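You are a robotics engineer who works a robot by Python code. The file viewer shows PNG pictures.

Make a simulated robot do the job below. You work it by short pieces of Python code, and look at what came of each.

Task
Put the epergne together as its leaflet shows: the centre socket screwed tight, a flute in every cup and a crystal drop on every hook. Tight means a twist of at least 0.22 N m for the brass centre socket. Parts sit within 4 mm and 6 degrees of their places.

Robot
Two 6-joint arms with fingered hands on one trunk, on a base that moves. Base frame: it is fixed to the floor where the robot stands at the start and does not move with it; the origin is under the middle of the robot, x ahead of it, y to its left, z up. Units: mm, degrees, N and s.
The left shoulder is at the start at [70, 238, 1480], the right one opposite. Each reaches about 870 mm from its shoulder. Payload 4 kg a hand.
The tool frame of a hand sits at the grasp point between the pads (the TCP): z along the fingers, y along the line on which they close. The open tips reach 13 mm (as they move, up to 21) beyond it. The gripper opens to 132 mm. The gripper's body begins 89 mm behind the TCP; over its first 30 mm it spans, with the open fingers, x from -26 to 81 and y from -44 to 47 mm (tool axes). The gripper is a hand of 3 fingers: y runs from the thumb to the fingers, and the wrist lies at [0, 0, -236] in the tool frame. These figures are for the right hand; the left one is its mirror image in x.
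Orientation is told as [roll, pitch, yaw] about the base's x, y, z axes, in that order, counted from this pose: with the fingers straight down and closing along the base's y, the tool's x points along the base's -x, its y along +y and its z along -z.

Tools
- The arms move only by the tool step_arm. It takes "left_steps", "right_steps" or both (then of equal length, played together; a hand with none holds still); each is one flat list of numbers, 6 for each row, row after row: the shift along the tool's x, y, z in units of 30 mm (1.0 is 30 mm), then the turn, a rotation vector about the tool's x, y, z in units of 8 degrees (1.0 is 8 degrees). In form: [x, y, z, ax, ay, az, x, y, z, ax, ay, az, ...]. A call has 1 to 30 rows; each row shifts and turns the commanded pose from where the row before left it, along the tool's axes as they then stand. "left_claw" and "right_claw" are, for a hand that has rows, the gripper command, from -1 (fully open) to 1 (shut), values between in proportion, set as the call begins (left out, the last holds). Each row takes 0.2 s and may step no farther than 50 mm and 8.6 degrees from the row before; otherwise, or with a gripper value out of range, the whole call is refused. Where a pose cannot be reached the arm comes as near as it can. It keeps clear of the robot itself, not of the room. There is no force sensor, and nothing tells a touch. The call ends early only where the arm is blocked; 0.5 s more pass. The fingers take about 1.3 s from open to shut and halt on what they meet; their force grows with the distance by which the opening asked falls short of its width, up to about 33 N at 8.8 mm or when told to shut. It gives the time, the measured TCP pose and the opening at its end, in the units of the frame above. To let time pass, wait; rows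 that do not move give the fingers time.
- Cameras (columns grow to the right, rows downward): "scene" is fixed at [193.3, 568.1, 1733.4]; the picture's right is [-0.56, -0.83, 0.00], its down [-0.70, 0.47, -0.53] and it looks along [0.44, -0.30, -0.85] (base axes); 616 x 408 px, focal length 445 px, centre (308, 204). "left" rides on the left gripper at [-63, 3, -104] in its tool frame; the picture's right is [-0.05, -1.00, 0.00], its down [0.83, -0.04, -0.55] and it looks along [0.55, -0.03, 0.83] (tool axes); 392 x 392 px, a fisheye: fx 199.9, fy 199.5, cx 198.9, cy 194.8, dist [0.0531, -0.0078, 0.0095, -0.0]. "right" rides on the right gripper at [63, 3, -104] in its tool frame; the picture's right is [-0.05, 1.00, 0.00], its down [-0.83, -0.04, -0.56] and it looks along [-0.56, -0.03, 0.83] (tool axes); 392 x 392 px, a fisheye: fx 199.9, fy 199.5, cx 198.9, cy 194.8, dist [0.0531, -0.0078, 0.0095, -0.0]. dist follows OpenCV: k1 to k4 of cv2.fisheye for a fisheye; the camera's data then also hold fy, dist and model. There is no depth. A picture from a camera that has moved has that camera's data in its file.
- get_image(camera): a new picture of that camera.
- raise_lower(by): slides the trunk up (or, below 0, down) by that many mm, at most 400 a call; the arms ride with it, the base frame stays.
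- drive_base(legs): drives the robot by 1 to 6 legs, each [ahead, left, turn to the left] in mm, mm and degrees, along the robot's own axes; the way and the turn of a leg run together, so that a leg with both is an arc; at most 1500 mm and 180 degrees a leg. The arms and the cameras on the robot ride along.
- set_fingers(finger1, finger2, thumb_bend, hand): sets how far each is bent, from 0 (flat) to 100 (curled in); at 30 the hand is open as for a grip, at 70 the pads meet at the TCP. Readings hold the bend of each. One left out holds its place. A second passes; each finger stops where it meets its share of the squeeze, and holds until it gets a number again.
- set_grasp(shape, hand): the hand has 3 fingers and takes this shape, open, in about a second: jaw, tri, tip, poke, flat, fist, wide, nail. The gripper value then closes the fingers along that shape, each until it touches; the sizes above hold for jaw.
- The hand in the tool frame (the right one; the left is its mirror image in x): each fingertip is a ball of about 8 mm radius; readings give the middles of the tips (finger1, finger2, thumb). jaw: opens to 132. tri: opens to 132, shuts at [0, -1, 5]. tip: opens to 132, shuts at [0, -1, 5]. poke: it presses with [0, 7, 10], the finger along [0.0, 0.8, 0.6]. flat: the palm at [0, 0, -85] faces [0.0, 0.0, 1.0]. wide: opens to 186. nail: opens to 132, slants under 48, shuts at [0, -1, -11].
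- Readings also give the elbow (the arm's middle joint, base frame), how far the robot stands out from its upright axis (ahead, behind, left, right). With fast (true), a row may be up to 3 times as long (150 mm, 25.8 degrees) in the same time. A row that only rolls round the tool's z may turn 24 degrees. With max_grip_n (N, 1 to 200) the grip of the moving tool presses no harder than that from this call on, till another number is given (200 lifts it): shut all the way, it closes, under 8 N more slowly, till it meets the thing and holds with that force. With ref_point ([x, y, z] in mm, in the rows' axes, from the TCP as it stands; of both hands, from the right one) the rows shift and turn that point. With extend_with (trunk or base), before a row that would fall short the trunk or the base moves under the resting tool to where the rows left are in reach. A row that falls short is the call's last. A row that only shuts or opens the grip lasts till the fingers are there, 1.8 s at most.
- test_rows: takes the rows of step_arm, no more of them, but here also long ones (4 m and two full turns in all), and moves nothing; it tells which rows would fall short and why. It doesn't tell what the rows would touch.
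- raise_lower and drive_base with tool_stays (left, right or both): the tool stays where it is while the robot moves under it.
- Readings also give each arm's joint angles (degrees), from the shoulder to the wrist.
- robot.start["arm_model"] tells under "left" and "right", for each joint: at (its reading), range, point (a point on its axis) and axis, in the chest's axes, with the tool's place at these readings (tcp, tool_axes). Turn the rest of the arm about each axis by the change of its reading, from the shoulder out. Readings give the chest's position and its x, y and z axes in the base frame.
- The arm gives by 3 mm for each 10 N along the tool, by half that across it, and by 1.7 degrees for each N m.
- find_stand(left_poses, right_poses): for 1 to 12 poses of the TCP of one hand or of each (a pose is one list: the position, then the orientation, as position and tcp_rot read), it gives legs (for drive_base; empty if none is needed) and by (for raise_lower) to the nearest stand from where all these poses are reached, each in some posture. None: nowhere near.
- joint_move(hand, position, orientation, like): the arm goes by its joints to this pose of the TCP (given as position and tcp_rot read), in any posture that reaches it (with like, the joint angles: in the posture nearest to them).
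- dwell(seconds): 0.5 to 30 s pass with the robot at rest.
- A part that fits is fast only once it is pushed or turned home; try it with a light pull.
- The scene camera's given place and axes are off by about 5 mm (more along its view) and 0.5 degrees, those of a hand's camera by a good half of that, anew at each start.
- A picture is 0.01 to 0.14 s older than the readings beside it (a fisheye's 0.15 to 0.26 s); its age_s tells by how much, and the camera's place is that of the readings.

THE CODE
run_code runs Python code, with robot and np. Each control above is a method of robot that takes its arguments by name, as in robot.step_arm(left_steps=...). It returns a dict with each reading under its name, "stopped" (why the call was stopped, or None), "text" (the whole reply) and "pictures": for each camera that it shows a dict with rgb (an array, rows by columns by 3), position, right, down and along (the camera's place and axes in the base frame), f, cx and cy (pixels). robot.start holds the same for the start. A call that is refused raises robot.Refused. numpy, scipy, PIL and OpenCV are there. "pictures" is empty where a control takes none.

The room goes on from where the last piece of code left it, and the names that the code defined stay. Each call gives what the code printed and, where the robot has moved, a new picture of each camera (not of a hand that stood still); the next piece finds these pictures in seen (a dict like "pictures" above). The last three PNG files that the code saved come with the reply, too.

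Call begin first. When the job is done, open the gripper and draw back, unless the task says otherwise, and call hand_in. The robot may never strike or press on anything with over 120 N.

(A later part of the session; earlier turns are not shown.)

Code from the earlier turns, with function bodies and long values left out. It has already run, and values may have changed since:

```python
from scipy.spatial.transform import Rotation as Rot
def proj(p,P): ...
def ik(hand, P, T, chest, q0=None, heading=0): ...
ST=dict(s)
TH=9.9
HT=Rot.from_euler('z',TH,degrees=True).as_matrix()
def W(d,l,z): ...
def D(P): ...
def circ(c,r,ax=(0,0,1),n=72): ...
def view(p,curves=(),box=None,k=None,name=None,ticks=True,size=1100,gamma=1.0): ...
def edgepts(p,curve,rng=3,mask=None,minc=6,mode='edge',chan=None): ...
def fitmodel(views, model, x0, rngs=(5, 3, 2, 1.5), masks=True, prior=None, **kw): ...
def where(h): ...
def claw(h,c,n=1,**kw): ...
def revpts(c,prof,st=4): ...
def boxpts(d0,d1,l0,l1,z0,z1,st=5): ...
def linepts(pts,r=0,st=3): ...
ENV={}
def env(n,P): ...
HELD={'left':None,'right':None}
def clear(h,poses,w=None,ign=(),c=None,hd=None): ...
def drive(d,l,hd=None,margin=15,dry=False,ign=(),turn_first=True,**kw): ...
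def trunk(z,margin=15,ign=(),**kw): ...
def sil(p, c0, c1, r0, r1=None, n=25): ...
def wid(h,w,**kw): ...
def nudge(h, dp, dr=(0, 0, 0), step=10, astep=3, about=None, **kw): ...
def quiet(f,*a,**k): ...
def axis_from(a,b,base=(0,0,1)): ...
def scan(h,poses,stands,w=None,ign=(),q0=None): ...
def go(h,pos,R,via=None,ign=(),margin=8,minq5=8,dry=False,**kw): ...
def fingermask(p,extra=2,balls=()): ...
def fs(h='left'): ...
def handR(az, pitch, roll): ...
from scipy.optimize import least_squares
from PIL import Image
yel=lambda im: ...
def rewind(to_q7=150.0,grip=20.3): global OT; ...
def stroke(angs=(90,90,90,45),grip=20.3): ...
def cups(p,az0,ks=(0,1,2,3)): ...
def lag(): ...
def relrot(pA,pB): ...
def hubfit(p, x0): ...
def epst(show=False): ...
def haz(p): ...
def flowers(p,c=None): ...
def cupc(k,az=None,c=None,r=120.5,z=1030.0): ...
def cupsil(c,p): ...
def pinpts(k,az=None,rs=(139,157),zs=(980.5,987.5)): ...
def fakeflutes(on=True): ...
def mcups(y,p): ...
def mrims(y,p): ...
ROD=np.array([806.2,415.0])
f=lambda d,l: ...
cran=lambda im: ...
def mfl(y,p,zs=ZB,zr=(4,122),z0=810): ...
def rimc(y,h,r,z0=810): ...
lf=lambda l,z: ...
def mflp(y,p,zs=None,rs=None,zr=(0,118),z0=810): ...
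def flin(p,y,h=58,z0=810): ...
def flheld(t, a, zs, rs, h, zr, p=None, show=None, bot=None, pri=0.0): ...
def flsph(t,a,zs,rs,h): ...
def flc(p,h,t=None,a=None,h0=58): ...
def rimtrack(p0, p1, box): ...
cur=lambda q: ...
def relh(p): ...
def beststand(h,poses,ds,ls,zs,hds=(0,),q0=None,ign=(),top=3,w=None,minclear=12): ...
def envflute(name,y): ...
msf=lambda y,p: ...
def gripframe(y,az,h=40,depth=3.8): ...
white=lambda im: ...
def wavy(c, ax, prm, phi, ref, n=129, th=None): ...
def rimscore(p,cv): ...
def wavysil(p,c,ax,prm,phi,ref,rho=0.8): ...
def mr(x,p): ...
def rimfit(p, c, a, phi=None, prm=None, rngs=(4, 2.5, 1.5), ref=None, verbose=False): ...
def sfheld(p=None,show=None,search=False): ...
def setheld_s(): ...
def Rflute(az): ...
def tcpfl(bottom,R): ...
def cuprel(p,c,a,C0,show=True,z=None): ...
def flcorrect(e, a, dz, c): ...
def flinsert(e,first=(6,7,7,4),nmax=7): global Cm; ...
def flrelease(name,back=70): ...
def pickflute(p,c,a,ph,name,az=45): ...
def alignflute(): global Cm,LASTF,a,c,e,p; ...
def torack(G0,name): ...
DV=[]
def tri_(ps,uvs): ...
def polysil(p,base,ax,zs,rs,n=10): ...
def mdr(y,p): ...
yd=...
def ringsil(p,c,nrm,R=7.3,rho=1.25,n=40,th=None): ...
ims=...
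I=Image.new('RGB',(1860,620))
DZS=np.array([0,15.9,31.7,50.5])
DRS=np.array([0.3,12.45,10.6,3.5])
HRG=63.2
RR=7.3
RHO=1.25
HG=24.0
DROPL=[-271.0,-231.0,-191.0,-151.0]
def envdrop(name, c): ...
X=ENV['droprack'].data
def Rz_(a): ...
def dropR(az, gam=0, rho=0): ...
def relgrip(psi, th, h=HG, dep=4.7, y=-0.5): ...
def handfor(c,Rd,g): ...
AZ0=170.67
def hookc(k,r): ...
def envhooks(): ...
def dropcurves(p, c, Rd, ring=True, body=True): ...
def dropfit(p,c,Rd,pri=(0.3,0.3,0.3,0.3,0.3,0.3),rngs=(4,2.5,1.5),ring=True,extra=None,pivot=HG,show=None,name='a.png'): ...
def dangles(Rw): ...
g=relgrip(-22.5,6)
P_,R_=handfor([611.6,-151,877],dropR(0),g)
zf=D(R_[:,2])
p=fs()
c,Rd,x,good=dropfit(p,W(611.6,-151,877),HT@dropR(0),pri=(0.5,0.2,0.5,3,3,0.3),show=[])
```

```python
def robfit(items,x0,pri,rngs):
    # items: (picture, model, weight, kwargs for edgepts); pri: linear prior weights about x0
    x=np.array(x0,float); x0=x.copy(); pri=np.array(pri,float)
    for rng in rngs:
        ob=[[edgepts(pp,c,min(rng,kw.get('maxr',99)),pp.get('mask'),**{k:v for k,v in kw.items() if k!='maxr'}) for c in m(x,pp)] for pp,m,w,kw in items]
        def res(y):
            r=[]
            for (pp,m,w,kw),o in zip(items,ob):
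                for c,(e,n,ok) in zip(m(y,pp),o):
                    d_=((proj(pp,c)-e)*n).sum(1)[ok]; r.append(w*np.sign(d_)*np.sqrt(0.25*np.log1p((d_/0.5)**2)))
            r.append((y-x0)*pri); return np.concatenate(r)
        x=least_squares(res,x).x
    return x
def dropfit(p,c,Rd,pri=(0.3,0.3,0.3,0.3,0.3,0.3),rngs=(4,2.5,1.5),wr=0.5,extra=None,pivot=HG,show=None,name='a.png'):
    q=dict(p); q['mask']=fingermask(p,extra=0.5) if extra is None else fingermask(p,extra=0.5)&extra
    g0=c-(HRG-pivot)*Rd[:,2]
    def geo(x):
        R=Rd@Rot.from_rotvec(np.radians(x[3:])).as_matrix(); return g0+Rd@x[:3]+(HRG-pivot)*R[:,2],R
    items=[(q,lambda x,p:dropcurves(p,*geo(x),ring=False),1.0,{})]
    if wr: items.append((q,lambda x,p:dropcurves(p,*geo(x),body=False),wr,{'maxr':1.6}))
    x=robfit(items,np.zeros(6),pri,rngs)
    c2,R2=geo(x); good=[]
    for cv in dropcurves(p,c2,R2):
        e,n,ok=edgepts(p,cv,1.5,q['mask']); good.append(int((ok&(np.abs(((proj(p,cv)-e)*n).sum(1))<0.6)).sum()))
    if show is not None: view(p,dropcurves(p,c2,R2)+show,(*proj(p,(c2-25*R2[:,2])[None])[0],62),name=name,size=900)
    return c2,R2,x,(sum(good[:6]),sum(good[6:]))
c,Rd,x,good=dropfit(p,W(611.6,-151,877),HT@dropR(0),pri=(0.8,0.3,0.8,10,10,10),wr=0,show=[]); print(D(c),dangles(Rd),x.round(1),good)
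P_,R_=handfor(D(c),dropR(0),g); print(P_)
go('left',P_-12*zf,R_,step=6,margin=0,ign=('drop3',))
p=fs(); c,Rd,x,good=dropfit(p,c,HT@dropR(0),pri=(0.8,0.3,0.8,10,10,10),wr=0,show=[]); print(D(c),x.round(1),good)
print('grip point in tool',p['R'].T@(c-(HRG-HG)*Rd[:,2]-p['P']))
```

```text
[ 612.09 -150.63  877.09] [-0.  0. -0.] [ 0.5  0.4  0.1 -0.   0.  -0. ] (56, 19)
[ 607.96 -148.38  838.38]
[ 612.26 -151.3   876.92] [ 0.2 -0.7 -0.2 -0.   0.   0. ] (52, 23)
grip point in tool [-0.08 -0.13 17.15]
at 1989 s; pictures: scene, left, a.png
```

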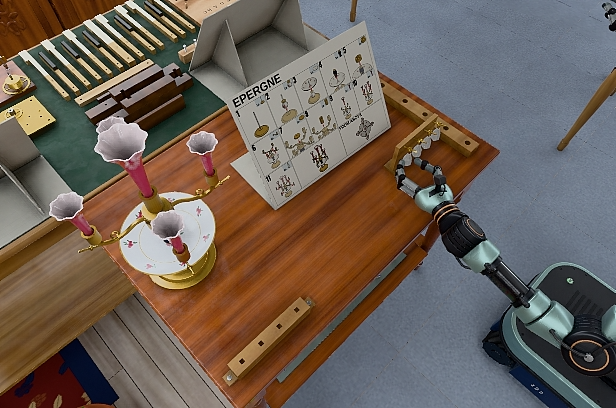

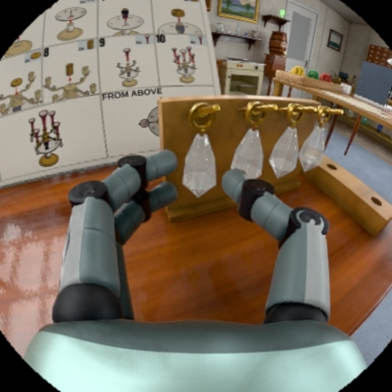

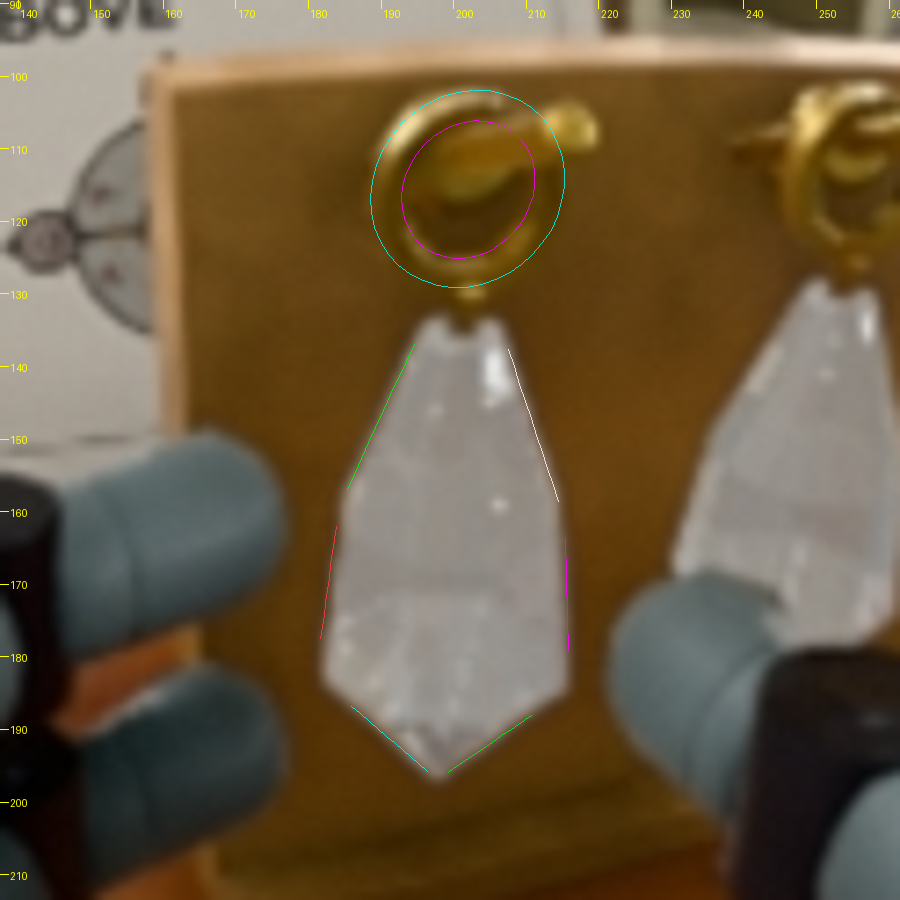

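```python
tg=p['R'].T@(c-(HRG-HG)*Rd[:,2]-p['P'])
nudge('left',D(p['R']@(tg-[0,-0.4,4.5])),step=4)
p=fs(); c,Rd,x,good=dropfit(p,c,HT@dropR(0),pri=(0.8,0.3,0.8,10,10,10),wr=0,show=[],name='b.png'); print(D(c),x.round(1),good)
print('grip point in tool',p['R'].T@(c-(HRG-HG)*Rd[:,2]-p['P']))
claw('left',1.0,max_grip_n=4); w0=ST['left_width']; print(w0,ST['left_fingertips'])
p=fs(); c2,R2,x,good=dropfit(p,c,Rd,pri=(0.5,0.2,0.5,0.1,0.4,0.3),wr=0.5,show=[]); print(D(c2),dangles(R2),x.round(1),good)
```

```text
[ 612.43 -151.05  876.27] [ 0.2  0.2 -0.7  0.   0.   0. ] (51, 33)
grip point in tool [-0.46 -0.42  4.81]
17.6 [[-11.8, 17.1, 4.9], [12.1, 16.7, 4.8], [0.4, -17.0, 3.8]]
[ 613.63 -151.51  875.85] [0.  1.3 2.3] [ 0.3  1.1 -0.4  2.3  1.3  0. ] (36, 27)
at 1993 s; pictures: scene, left, b.png, a.png
```

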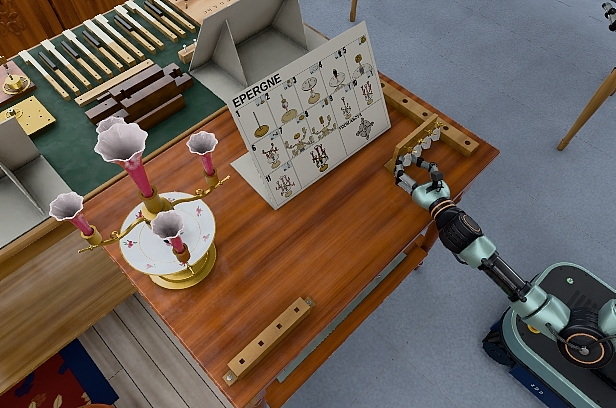

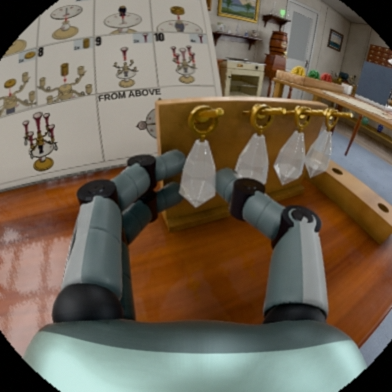

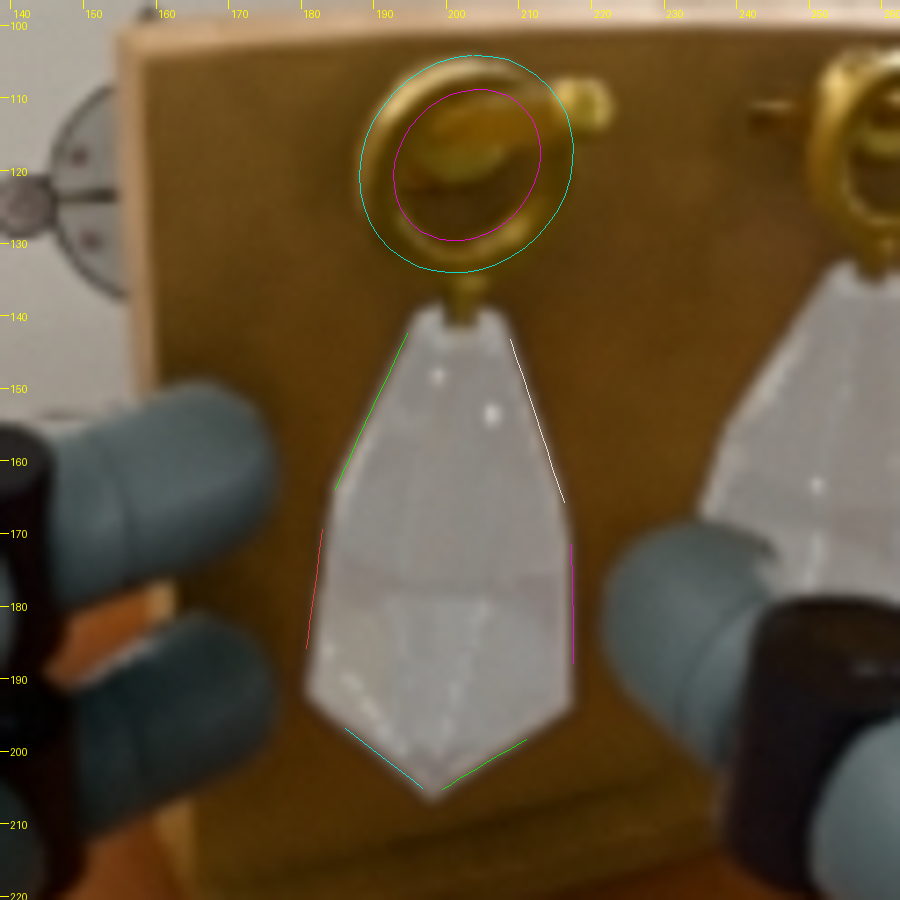

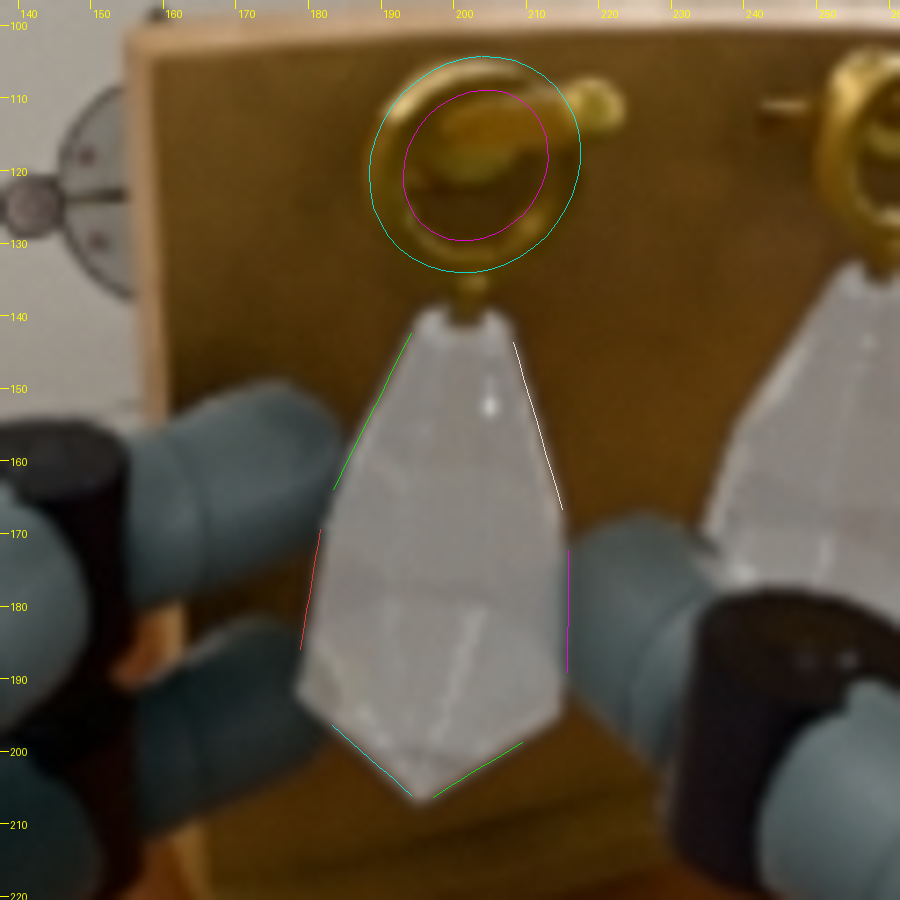

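```python
DS={}
def dset(p,c,Rd): DS.update(c=p['R'].T@(c-p['P']),R=p['R'].T@Rd)
def dget(p): return p['P']+p['R']@DS['c'],p['R']@DS['R']
def dheld(p=None,show=None,wr=0.6,pri=(0.5,0.5,0.5,0.2,0.2,0.3),name='a.png',extra=None,keep=True):
    p=p or fs(); c,Rd=dget(p)
    c2,R2,x,good=dropfit(p,c,Rd,pri=pri,wr=wr,show=show,name=name,extra=extra,rngs=(3,2,1.5))
    if keep: dset(p,c2,R2)
    gp=p['R'].T@(c2-(HRG-HG)*R2[:,2]-p['P'])
    print('ring',D(c2).round(1),'az,gam,rho',dangles(R2),'change',x.round(1),'grip pt',gp.round(1),'good',good)
    return p,c2,R2
dset(p,c2,R2)
wid('left',w0-3.3,max_grip_n=12); print(ST['left_width'],ST['left_fingertips'])
p,c,Rd=dheld()
nudge('left',(-1,0,4.2),step=2); p,c,Rd=dheld(show=[],name='b.png')
u=np.array([-np.cos(np.radians(19)),0,np.sin(np.radians(19))])
nudge('left',u*12,step=4); p,c,Rd=dheld()
nudge('left',u*18,step=4); p,c,Rd=dheld(show=[])
```

```text
16.6 [[-11.6, 16.0, 4.7], [12.1, 16.7, 4.8], [0.7, -15.7, 4.1]]
ring [ 614.8 -152.1  875.5] az,gam,rho [0.2 2.  3.1] change [ 0.6 -0.1 -0.3  0.8  0.8  0.1] grip pt [0.2 0.8 5.3] good (37, 29)
ring [ 614.6 -153.3  879.3] az,gam,rho [0.5 3.2 4.3] change [ 0.1 -0.4  0.1  1.1  1.2  0.3] grip pt [0.1 0.4 5.6] good (40, 21)
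ring [ 603.7 -153.4  884.9] az,gam,rho [0.6 3.8 4.4] change [ 0.2 -0.1 -0.1  0.1  0.6  0.1] grip pt [0.2 0.4 5.7] good (37, 21)
ring [ 586.7 -153.6  888.8] az,gam,rho [1.  3.4 4.5] change [ 0.5 -0.2 -0.4  0.  -0.3  0.5] grip pt [0.6 0.4 6.3] good (38, 19)
at 1999 s; pictures: scene, left, b.png, a.png
```

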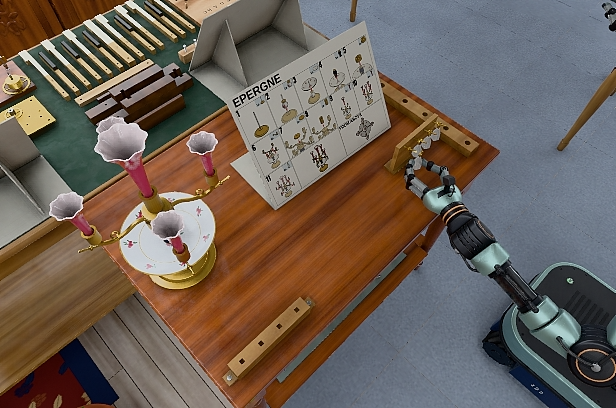

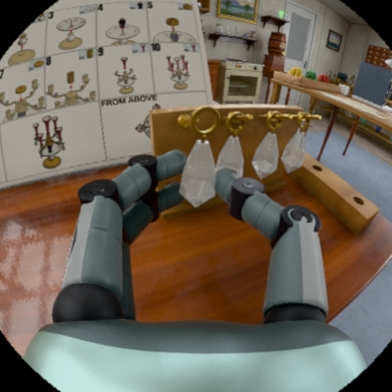

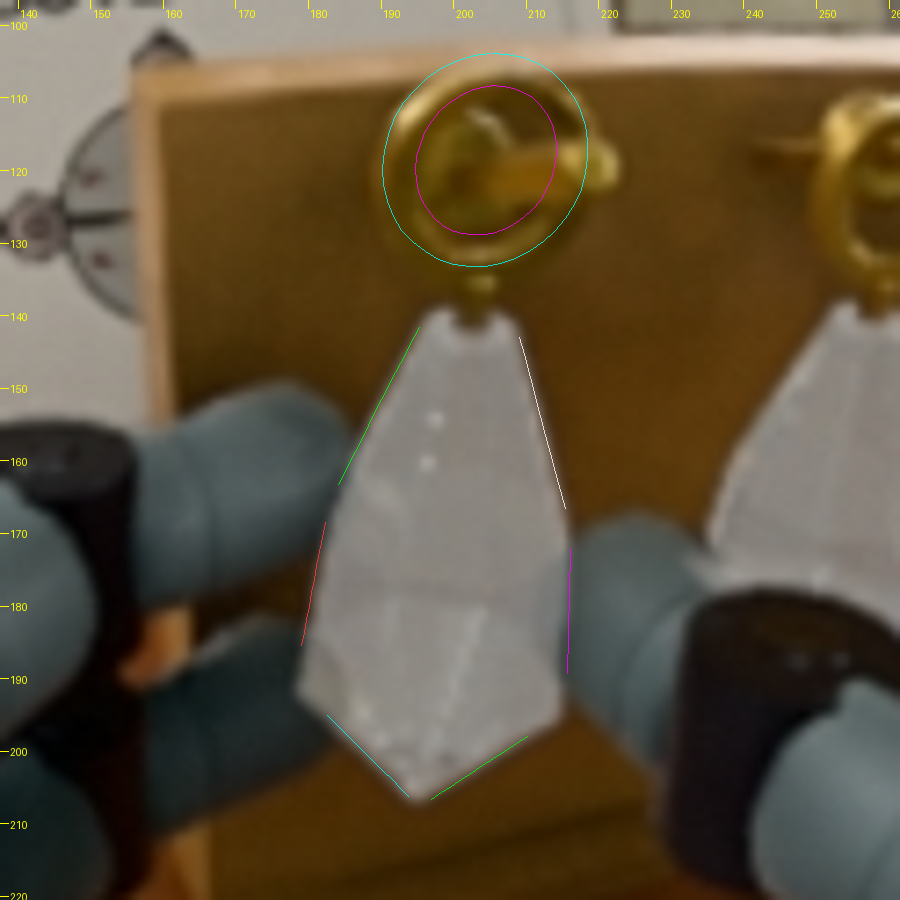

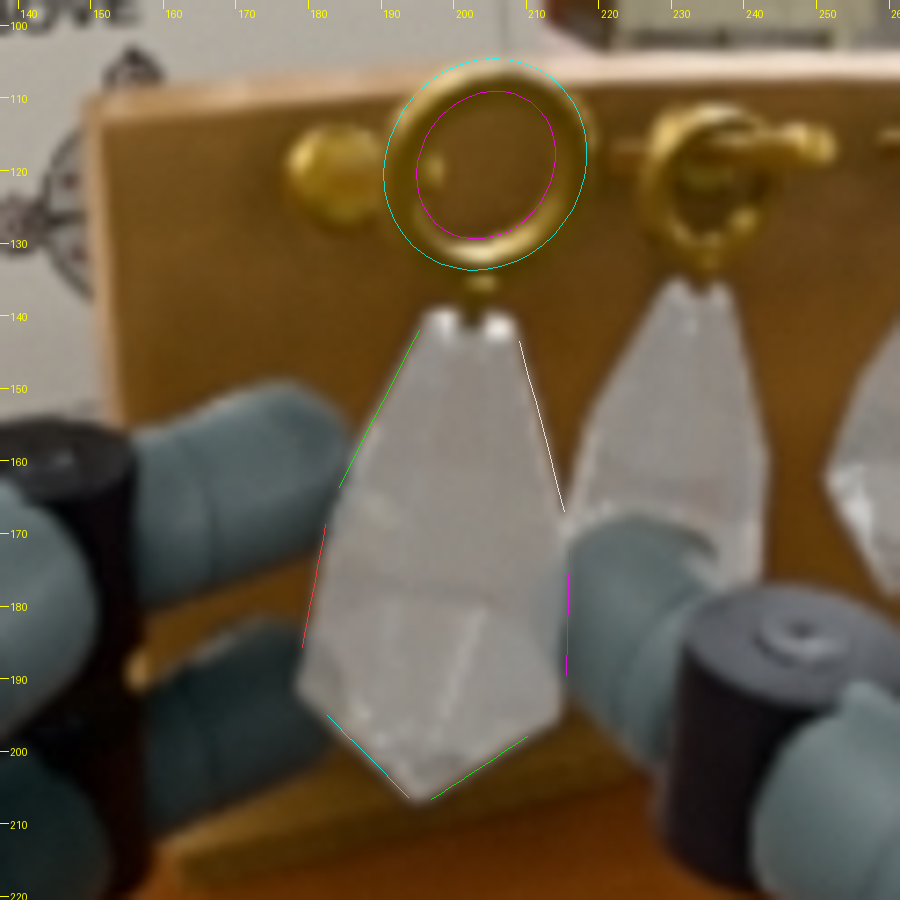

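```python
from scipy.spatial import ConvexHull
DP=np.array([15.9,31.7,50.5,12.9,11.0,3.7])  # heights, circumradii
def dverts(prm):
    a=np.radians(np.arange(8)*45.); V=[[0,0,0.]]
    for h,r in zip(prm[:3],prm[3:6]): V+=list(np.c_[r*np.cos(a),r*np.sin(a),np.full(8,h)])
    return np.array(V)
def dedges(p,tip,Rd,prm):
    V=dverts(prm); uv=proj(p,tip+V@Rd.T); hv=ConvexHull(uv).vertices
    return [(i,j) for i,j in zip(hv,np.roll(hv,-1)) if np.linalg.norm(uv[i]-uv[j])>7 and (i-1)//8!=(j-1)//8]
def dbody(tip,Rd,prm,E,n=10):
    V=tip+dverts(prm)@Rd.T; t=np.linspace(0.12,0.88,n)[:,None]; return [V[i]+(V[j]-V[i])*t for i,j in E]
R0d=HT@dropR(0); items=[]
for pp in DV:
    E=dedges(pp,W(611.6,-151,813.8),R0d,DP)
    items.append((pp,(lambda E:lambda x,p:dbody(W(*x[:3]),R0d,x[3:9],E))(E),1.0,{}))
    items.append((pp,lambda x,p:ringsil(p,W(x[0],x[1],x[2]+x[9]),R0d[:,0],x[10],x[11]),0.5,{'maxr':1.5}))
xx=robfit(items,[611.6,-151,813.8,*DP,63.2,7.3,1.3],[0.5,0.5,0.5,.3,.3,3,.1,.1,.1,1,1,2],(2.5,1.5,1.2)); print(xx.round(2))
ims=[view(it[0],it[1](xx,it[0])+it2[1](xx,it[0]),(*proj(it[0],W(612,-150,854)[None])[0],50),size=620) for it,it2 in zip(items[::2],items[1::2])]
I=Image.new('RGB',(1860,620)); [I.paste(m,(620*i,0)) for i,m in enumerate(ims)]; I.save('a.png')
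```

```text
[ 611.47 -150.96  813.84   16.41   32.58   50.5    12.85   10.77    3.84   64.01    7.39    1.01]
at 1999 s; pictures: a.png
```

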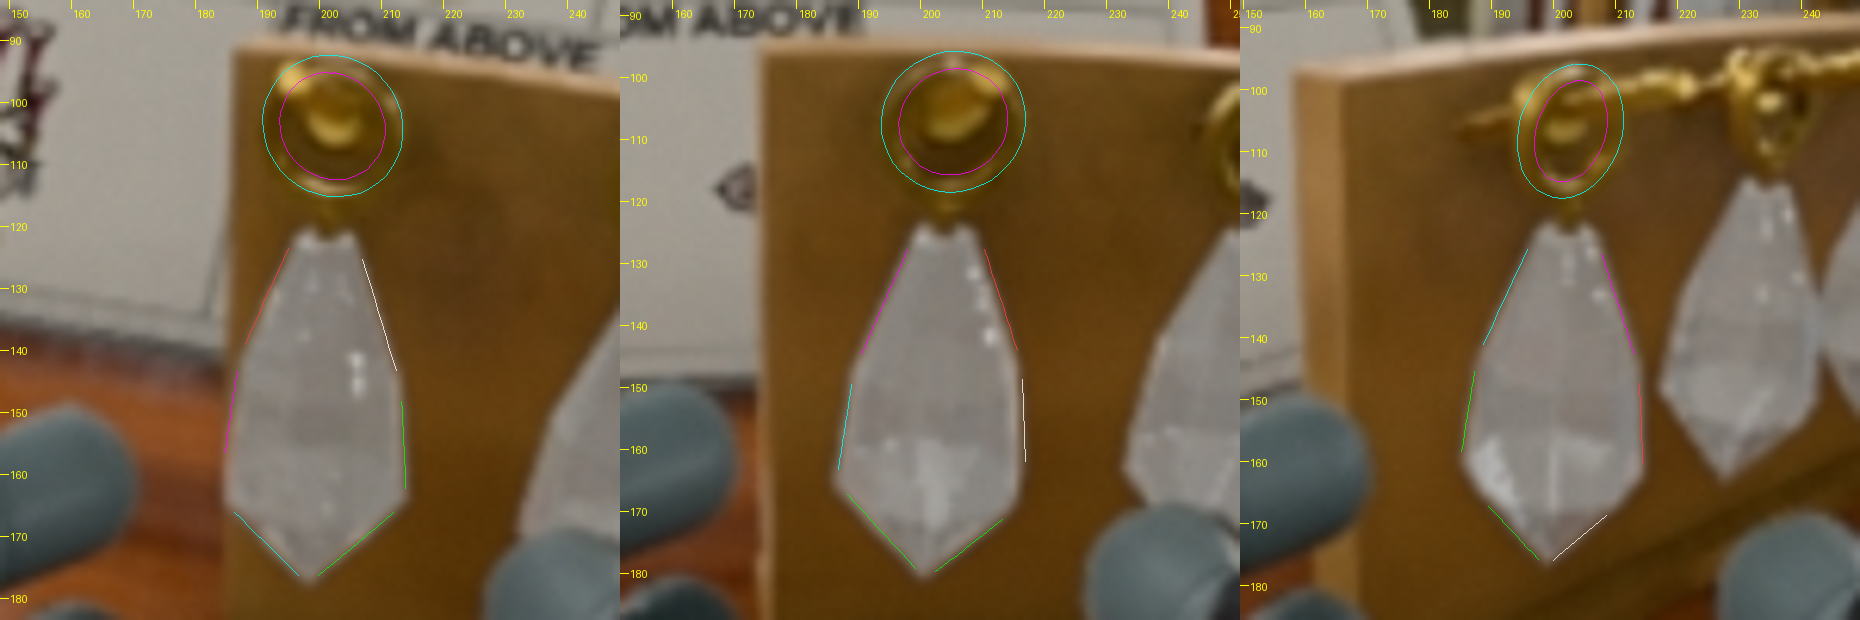

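```python
DP=xx[3:9].copy(); HRG=63.5; RR=7.3; RHO=1.3
def dropfit(p,c,Rd,pri=(0.3,0.3,0.3,0.3,0.3,0.3),rngs=(4,2.5,1.5),wr=0.5,extra=None,pivot=HG,show=None,name='a.png',half=62):
    q=dict(p); q['mask']=fingermask(p,extra=0.0) if extra is None else fingermask(p,extra=0.0)&extra
    g0=c-(HRG-pivot)*Rd[:,2]; E=dedges(p,c-HRG*Rd[:,2],Rd,DP)
    def geo(x):
        R=Rd@Rot.from_rotvec(np.radians(x[3:])).as_matrix(); return g0+Rd@x[:3]+(HRG-pivot)*R[:,2],R
    def mb(x,p): c_,R=geo(x); return dbody(c_-HRG*R[:,2],R,DP,E)
    def mg(x,p): c_,R=geo(x); return ringsil(p,c_,R[:,0],RR,RHO)
    items=[(q,mb,1.0,{})]+([(q,mg,wr,{'maxr':1.6})] if wr else [])
    x=robfit(items,np.zeros(6),pri,rngs)
    c2,R2=geo(x); good=[]
    for m in (mb,mg):
        n_=0
        for cv in m(x,p):
            e,n,ok=edgepts(p,cv,1.5,q['mask']); n_+=int((ok&(np.abs(((proj(p,cv)-e)*n).sum(1))<0.6)).sum())
        good.append(n_)
    if show is not None: view(p,mb(x,p)+mg(x,p)+show,(*proj(p,(c2-22*R2[:,2])[None])[0],half),name=name,size=900)
    return c2,R2,x,good
def dropsph():
    c,R=DS['c'],DS['R']; S=[np.r_[c+(h-HRG)*R[:,2],r] for h,r in ((6,5),(16,12),(24,11.5),(32,10.5),(41,7),(50,4))]
    S+=[np.r_[c+RR*(np.cos(k)*R[:,1]+np.sin(k)*R[:,2]),1.3] for k in np.linspace(0,2*np.pi,16,endpoint=False)]
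    HELD['left']=np.array(S)
ENV.pop('drop3')
g=relgrip(-22.5,6,y=0.4); DS.update(c=g[0]+g[1]@[0,-2,0],R=g[1]@Rot.from_euler('x',3,degrees=True).as_matrix()); DS0=dict(DS)
p,c,Rd=dheld(p,pri=(0.5,0.3,0.5,0.1,0.3,0.3)); dropsph()
nudge('left',(-35,10,5),step=8)
nudge('left',(0,30,55),step=8)
p,c,Rd=dheld(show=[],pri=(0.5,0.3,0.5,0.1,0.2,0.1),wr=1.0)
```

```text
ring [ 583.  -152.2  889.9] az,gam,rho [-0.2  0.8  3.6] change [-0.4  0.2 -0.2  0.4  0.9 -0.4] grip pt [0.2 0.5 4.2] good [43, 15]
ring [ 547.9 -111.2  948.8] az,gam,rho [-0.8 -1.   2.9] change [ 0.5 -0.2 -0.9 -0.6 -1.8 -0.7] grip pt [1.  0.6 4.9] good [39, 51]
at 2002 s; pictures: scene, left, a.png
```

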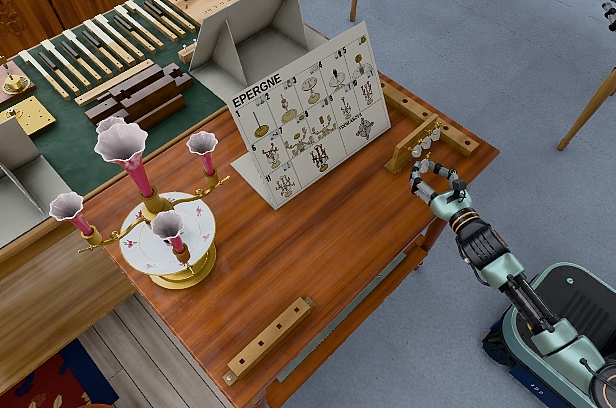

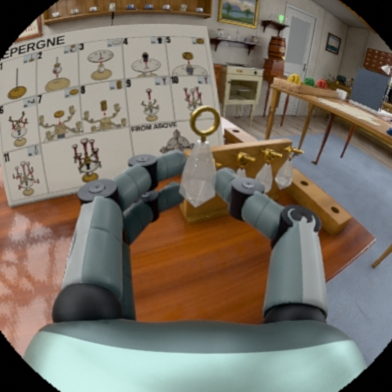

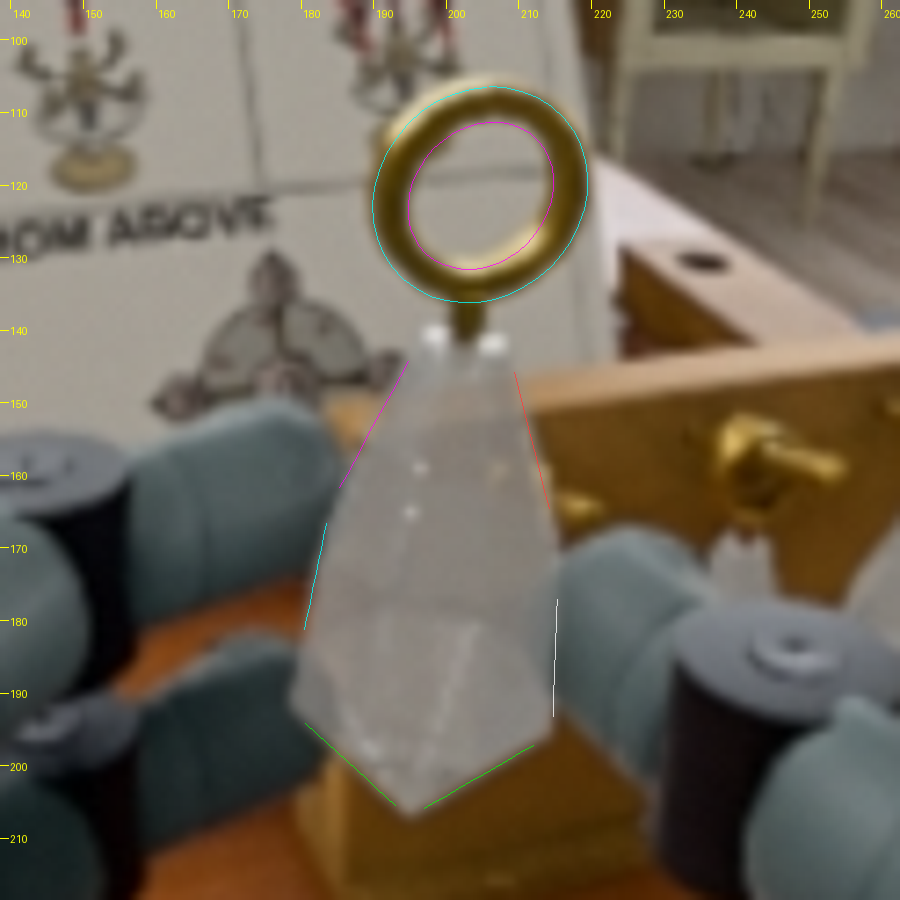

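```python
DS.update(DS0); c,Rd=dget(p); c,Rd,x,good=dropfit(p,c,Rd,pri=(1,0.3,1,0.1,2,1),wr=0); print(x.round(1))
q=dict(p); q['mask']=None
xr_=robfit([(q,lambda x,p:ringsil(p,c+Rd@np.array([0,x[0],x[1]]),Rd@Rz_(x[4])[:,0],x[2],x[3]),1.0,{'chan':yel})],[0,0,7.3,1.3,0],[.1,.1,.1,.1,.05],(2,1.5,1.5)); print(xr_.round(2))
view(p,ringsil(p,c+Rd@np.array([0,xr_[0],xr_[1]]),Rd@Rz_(xr_[4])[:,0],xr_[2],xr_[3]),(204,125,30),name='a.png',size=600)
dset(p,c,Rd)
AH0=AZ0-180
g=(DS['c'],DS['R']); ps=[handfor(hookc(0,r)+[0,0,dz],dropR(AH0),g) for r,dz in ((200,8),(165,0),(140.5,0))]
g2=relgrip(67.5,6,h=22); ps2=[handfor(hookc(0,r)+[0,0,dz],dropR(AH0),g2) for r,dz in ((140.5,-4),(180,0))]; ps2=[(ps2[0][0]-60*D(ps2[0][1][:,2]),ps2[0][1])]+ps2
h_=HELD['left']; HELD['left']=None
beststand('left',ps,(-40,10,60,110),(-60,-20,20),(1060,1120,1180),w=29,top=4,q0=[5,35,0,100,70,-30,50])
beststand('left',ps2,(60,110,160),(-260,-200,-140),(1120,1180,1240),w=29,top=3)
HELD['left']=h_
```

```text
[-0.4  0.2 -0.3  0.   0.  -0.2]
[ 0.18 -0.21  7.18  1.26 -1.89]
(18.4, (-40, 20, 0, 1180), array([ 10.,  52.,   0.,  80., 129., -41.,  15.]), array([ 25.,  39.,   0.,  63., 115., -49.,  12.])) {'m0': (20.0, 'fing'), 'dish': (31.3, 'fing')}
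(17.2, (-40, -20, 0, 1180), array([ 13.,  53.,   0.,  72., 132., -47.,  10.]), array([ 30.,  40.,   0.,  53., 118., -55.,   7.])) {'m0': (20.0, 'fing'), 'dish': (31.3, 'fing')}
(17.1, (-40, -60, 0, 1180), array([ 19.,  53.,   0.,  62., 132., -55.,   7.]), array([ 39.,  41.,   0.,  39., 118., -63.,   1.])) {'m0': (20.0, 'fing'), 'dish': (31.3, 'fing')}
(12.1, (-40, 20, 0, 1120), array([ 11.,  58.,   0.,  86., 127., -38.,  24.]), array([ 26.,  43.,   0.,  71., 111., -48.,  23.])) {'m0': (20.0, 'fing'), 'dish': (31.3, 'fing')}
(20.3, (60, -140, 0, 1120), array([ 12.,  21.,   0., 109., -48., -73., 146.]), array([ 11.,  35.,   0., 108., -37., -74., 152.])) {'m0': (22.9, 'fing'), 'dish': (24.3, 'fing')}
(13.3, (60, -140, 0, 1180), array([  8.,  18.,   0., 103., -54., -67., 154.]), array([  7.,  31.,   0., 102., -44., -68., 158.])) {'m0': (22.9, 'fing'), 'dish': (24.3, 'fing')}
(12.8, (60, -200, 0, 1120), array([ 11.,  33.,   0., 105., -39., -72., 153.]), array([  9.,  46.,   0., 102., -29., -70., 159.])) {'m0': (22.9, 'fing'), 'dish': (24.3, 'fing')}
at 2002 s; pictures: a.png
```

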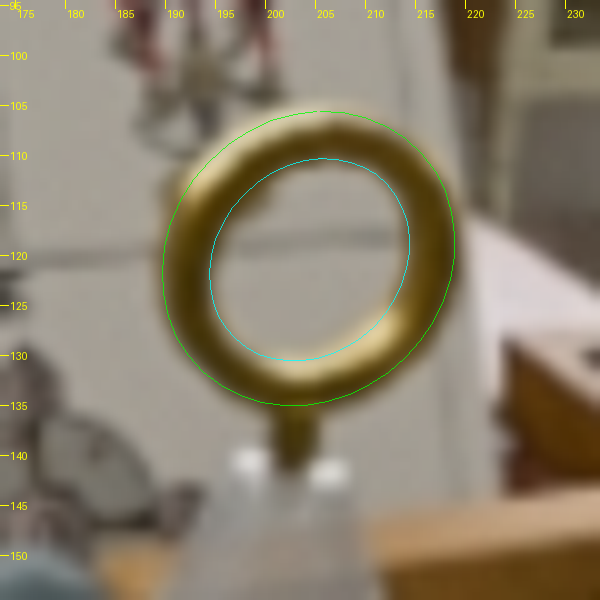

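```python
RR=7.3; RHO=1.35; dropsph()
trunk(1160)
drive(-50,-30,0); where('left')
p,c,Rd=dheld(wr=0,pri=(0.8,0.3,0.8,0.1,1,1),keep=False)
def ringto(cc,Rt,**kw):
    P_,R_=handfor(cc,Rt,(DS['c'],DS['R'])); return go('left',P_,R_,**kw)
ringto(hookc(0,192)+[0,0,0],dropR(AH0),step=10,astep=3)
p=fs(); c,Rd=dget(p); print(D(c),dangles(Rd))
def pincurves(p,tip,base,collar):
    return sil(p,W(*base),W(*tip),1.8,n=12)+[circ(W(*collar),4.0,W(*(tip-base)),n=24),W(*tip)[None]]
view(p,pincurves(p,hookc(0,157),hookc(0,125),hookc(0,136.8))+ringsil(p,c,Rd[:,0],RR,RHO),(200,120,50),name='a.png',size=1000)
```

```text
base d -74 l -480 heading 0.1 chest z 1159
base d -47 l -34 heading 0.1 chest z 1159
left dlz [569.4 339.6 980.9] rpy [  1.  -84.  -23.6] w 16.3 q [-4.8, 60.8, 0.0, 107.2, 98.6, -12.1, 51.7]
ring [ 573.8  335.6 1019. ] az,gam,rho [-0.3 -0.1  4.1] change [ 0.5 -0.3 -0.4  0.9 -0.1 -0. ] grip pt [0.6 0.5 4.8] good [38, 22]
[ 617.04  446.3  1001.91] [-9.3 -0.1  0.1]
at 2012 s; pictures: scene, right, left, a.png
```

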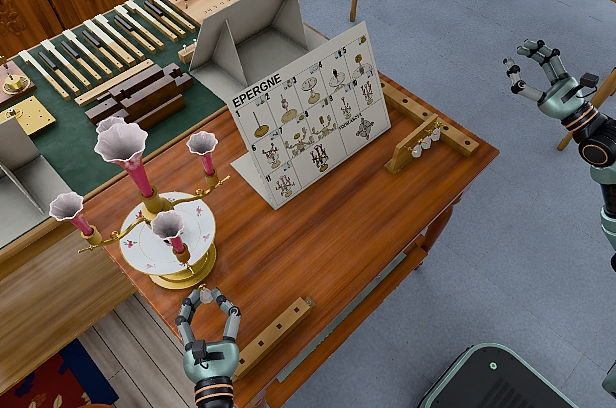

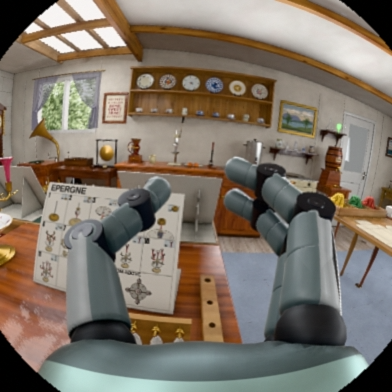

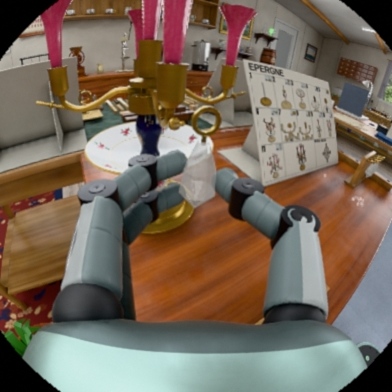

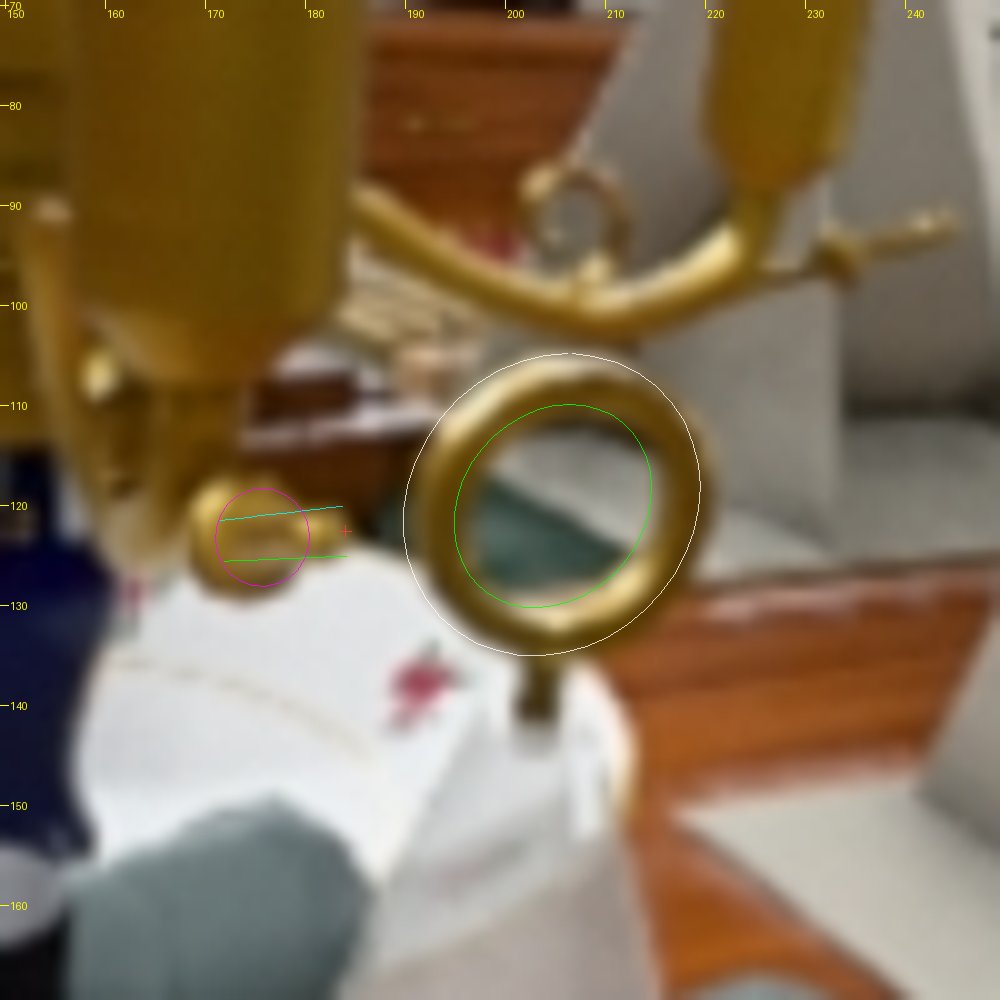

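```python
def ringrefit(p,chan=yel):
    c,Rd=dget(p); v=c-p['position']; v/=np.linalg.norm(v); u1=np.cross(v,[0,0,1.]); u1/=np.linalg.norm(u1); u2=np.cross(u1,v)
    q=dict(p); q['mask']=None; m=lambda x,p:ringsil(p,c+x[0]*u1+x[1]*u2,Rd[:,0],RR,RHO)
    x=robfit([(q,m,1.0,{'chan':chan}),(q,m,0.5,{})],[0,0],[.2,.2],(2.5,1.5,1.5))
    c2=c+x[0]*u1+x[1]*u2; g0=c-(HRG-HG)*Rd[:,2]; a2=(c2-g0)/np.linalg.norm(c2-g0)
    R2=Rot.from_rotvec(np.cross(Rd[:,2],a2)).as_matrix()@Rd; dset(p,c2,R2); print('ring moved (right, up)',x.round(2)); return c2,R2
c,Rd=ringrefit(p)
PO=np.array([0.3,1.2,0.0])
ringto(hookc(0,163)+PO,dropR(AH0),step=6,astep=2,margin=1)
p=fs(); c,Rd=ringrefit(p); print(D(c),dangles(Rd),D(c)-hookc(0,163)-PO)
def pincurves(p,k,off):
    tip,base,collar=hookc(k,157)+off,hookc(k,139)+off,hookc(k,136.8)+off
    return sil(p,W(*base),W(*tip),1.7,n=12)+[circ(W(*collar),5.0,W(*(tip-base)),n=24),W(*tip)[None]]
view(p,pincurves(p,0,PO)+ringsil(p,c,Rd[:,0],RR,RHO),(200,120,32),name='a.png',size=900)
view(p,(),(200,120,32),name='b.png',size=900)
```

```text
ring moved (right, up) [ 0.6 -0.2]
ring moved (right, up) [ 0.31 -0.34]
[646.1  442.71 990.54] [-9.3 -0.3  0.3] [ 0.45  0.08 -0.58]
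at 2014 s; pictures: scene, left, a.png, b.png
```

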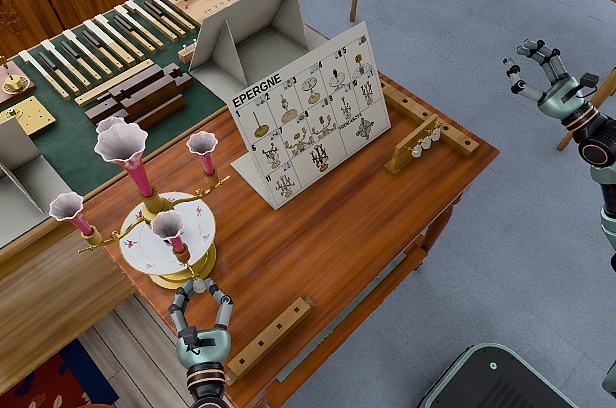

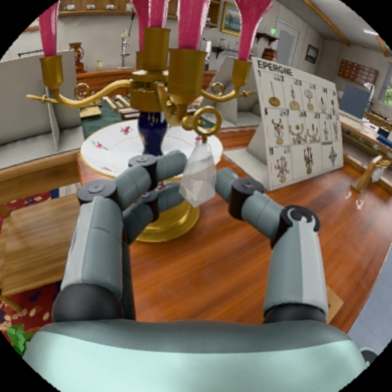

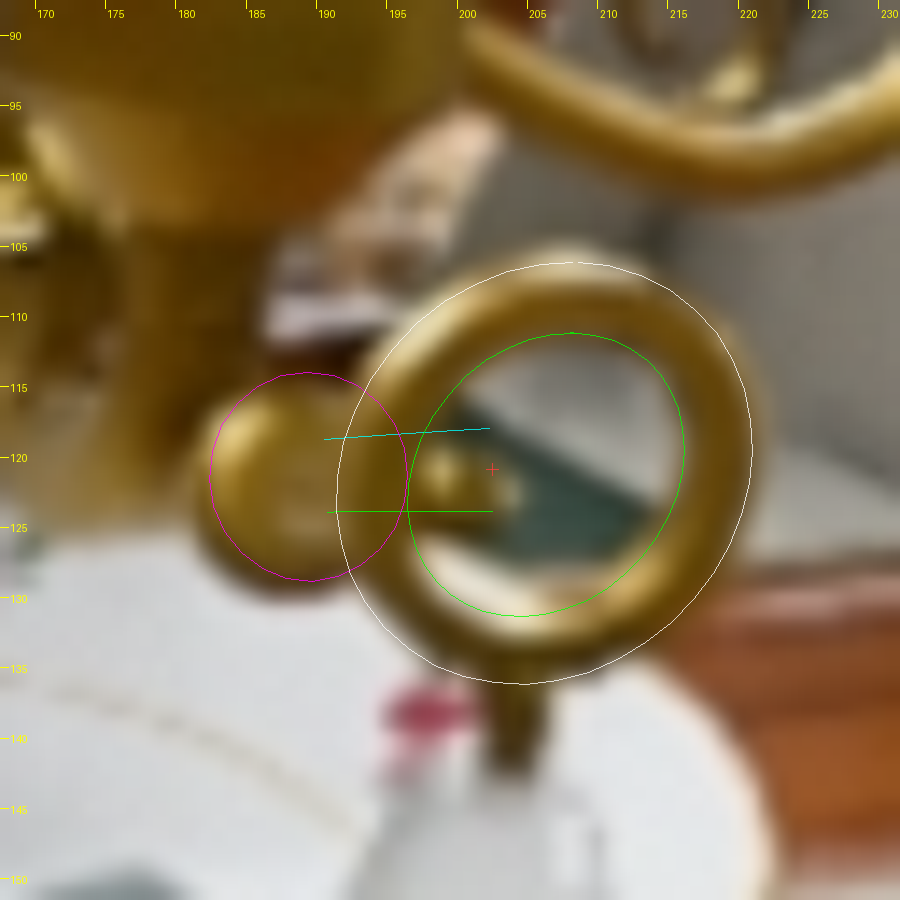

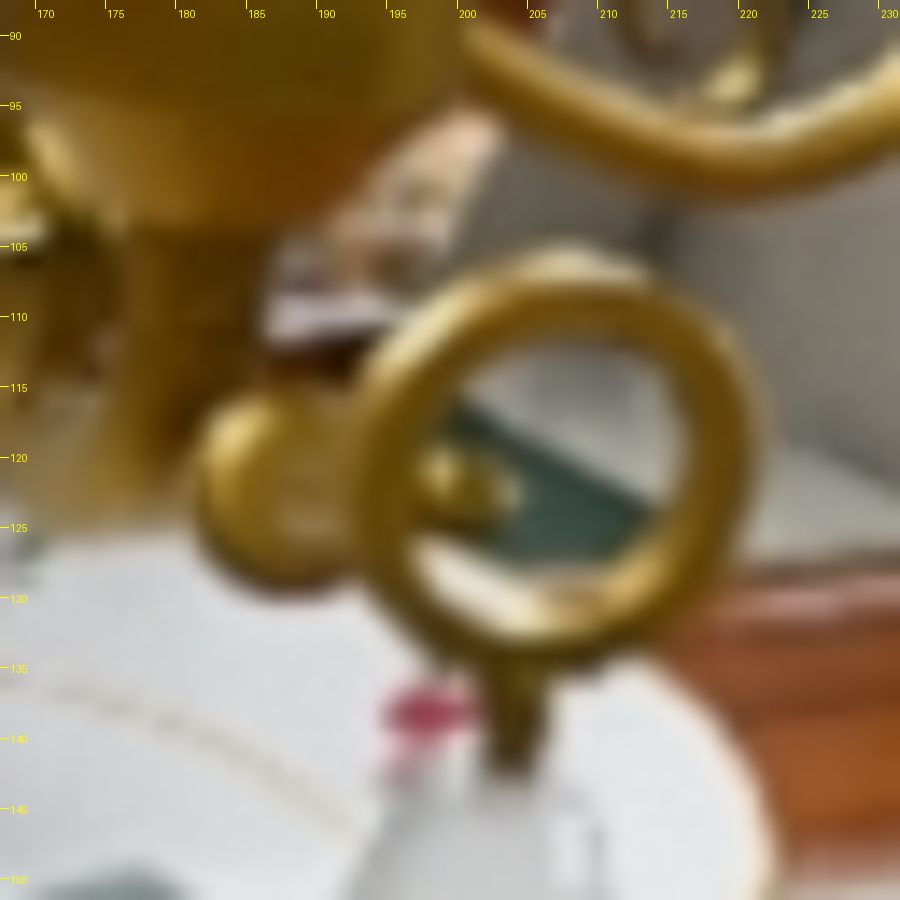

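```python
def along(k): v=hookc(k,140)-hookc(k,157); return v/np.linalg.norm(v)
e=hookc(0,163)+PO-D(c)+[0.4,0.8,-1.2]; PO=PO+[0.4,0.8,-0.9]
nudge('left',e,step=2); nudge('left',along(0)*15,step=3.5)
p=fs(); c,Rd=dget(p); print(D(c),dangles(Rd),'r %.1f'%np.hypot(*(D(c)[:2]-ROD)))
view(p,pincurves(p,0,PO)+ringsil(p,c,Rd[:,0],RR,RHO),(203,120,32),name='a.png',size=800)
view(p,(),(203,120,32),name='b.png',size=800)
```

```text
[659.27 440.19 985.29] [-9.3 -0.2  0.2] r 149.1
at 2016 s; pictures: scene, left, a.png, b.png
```

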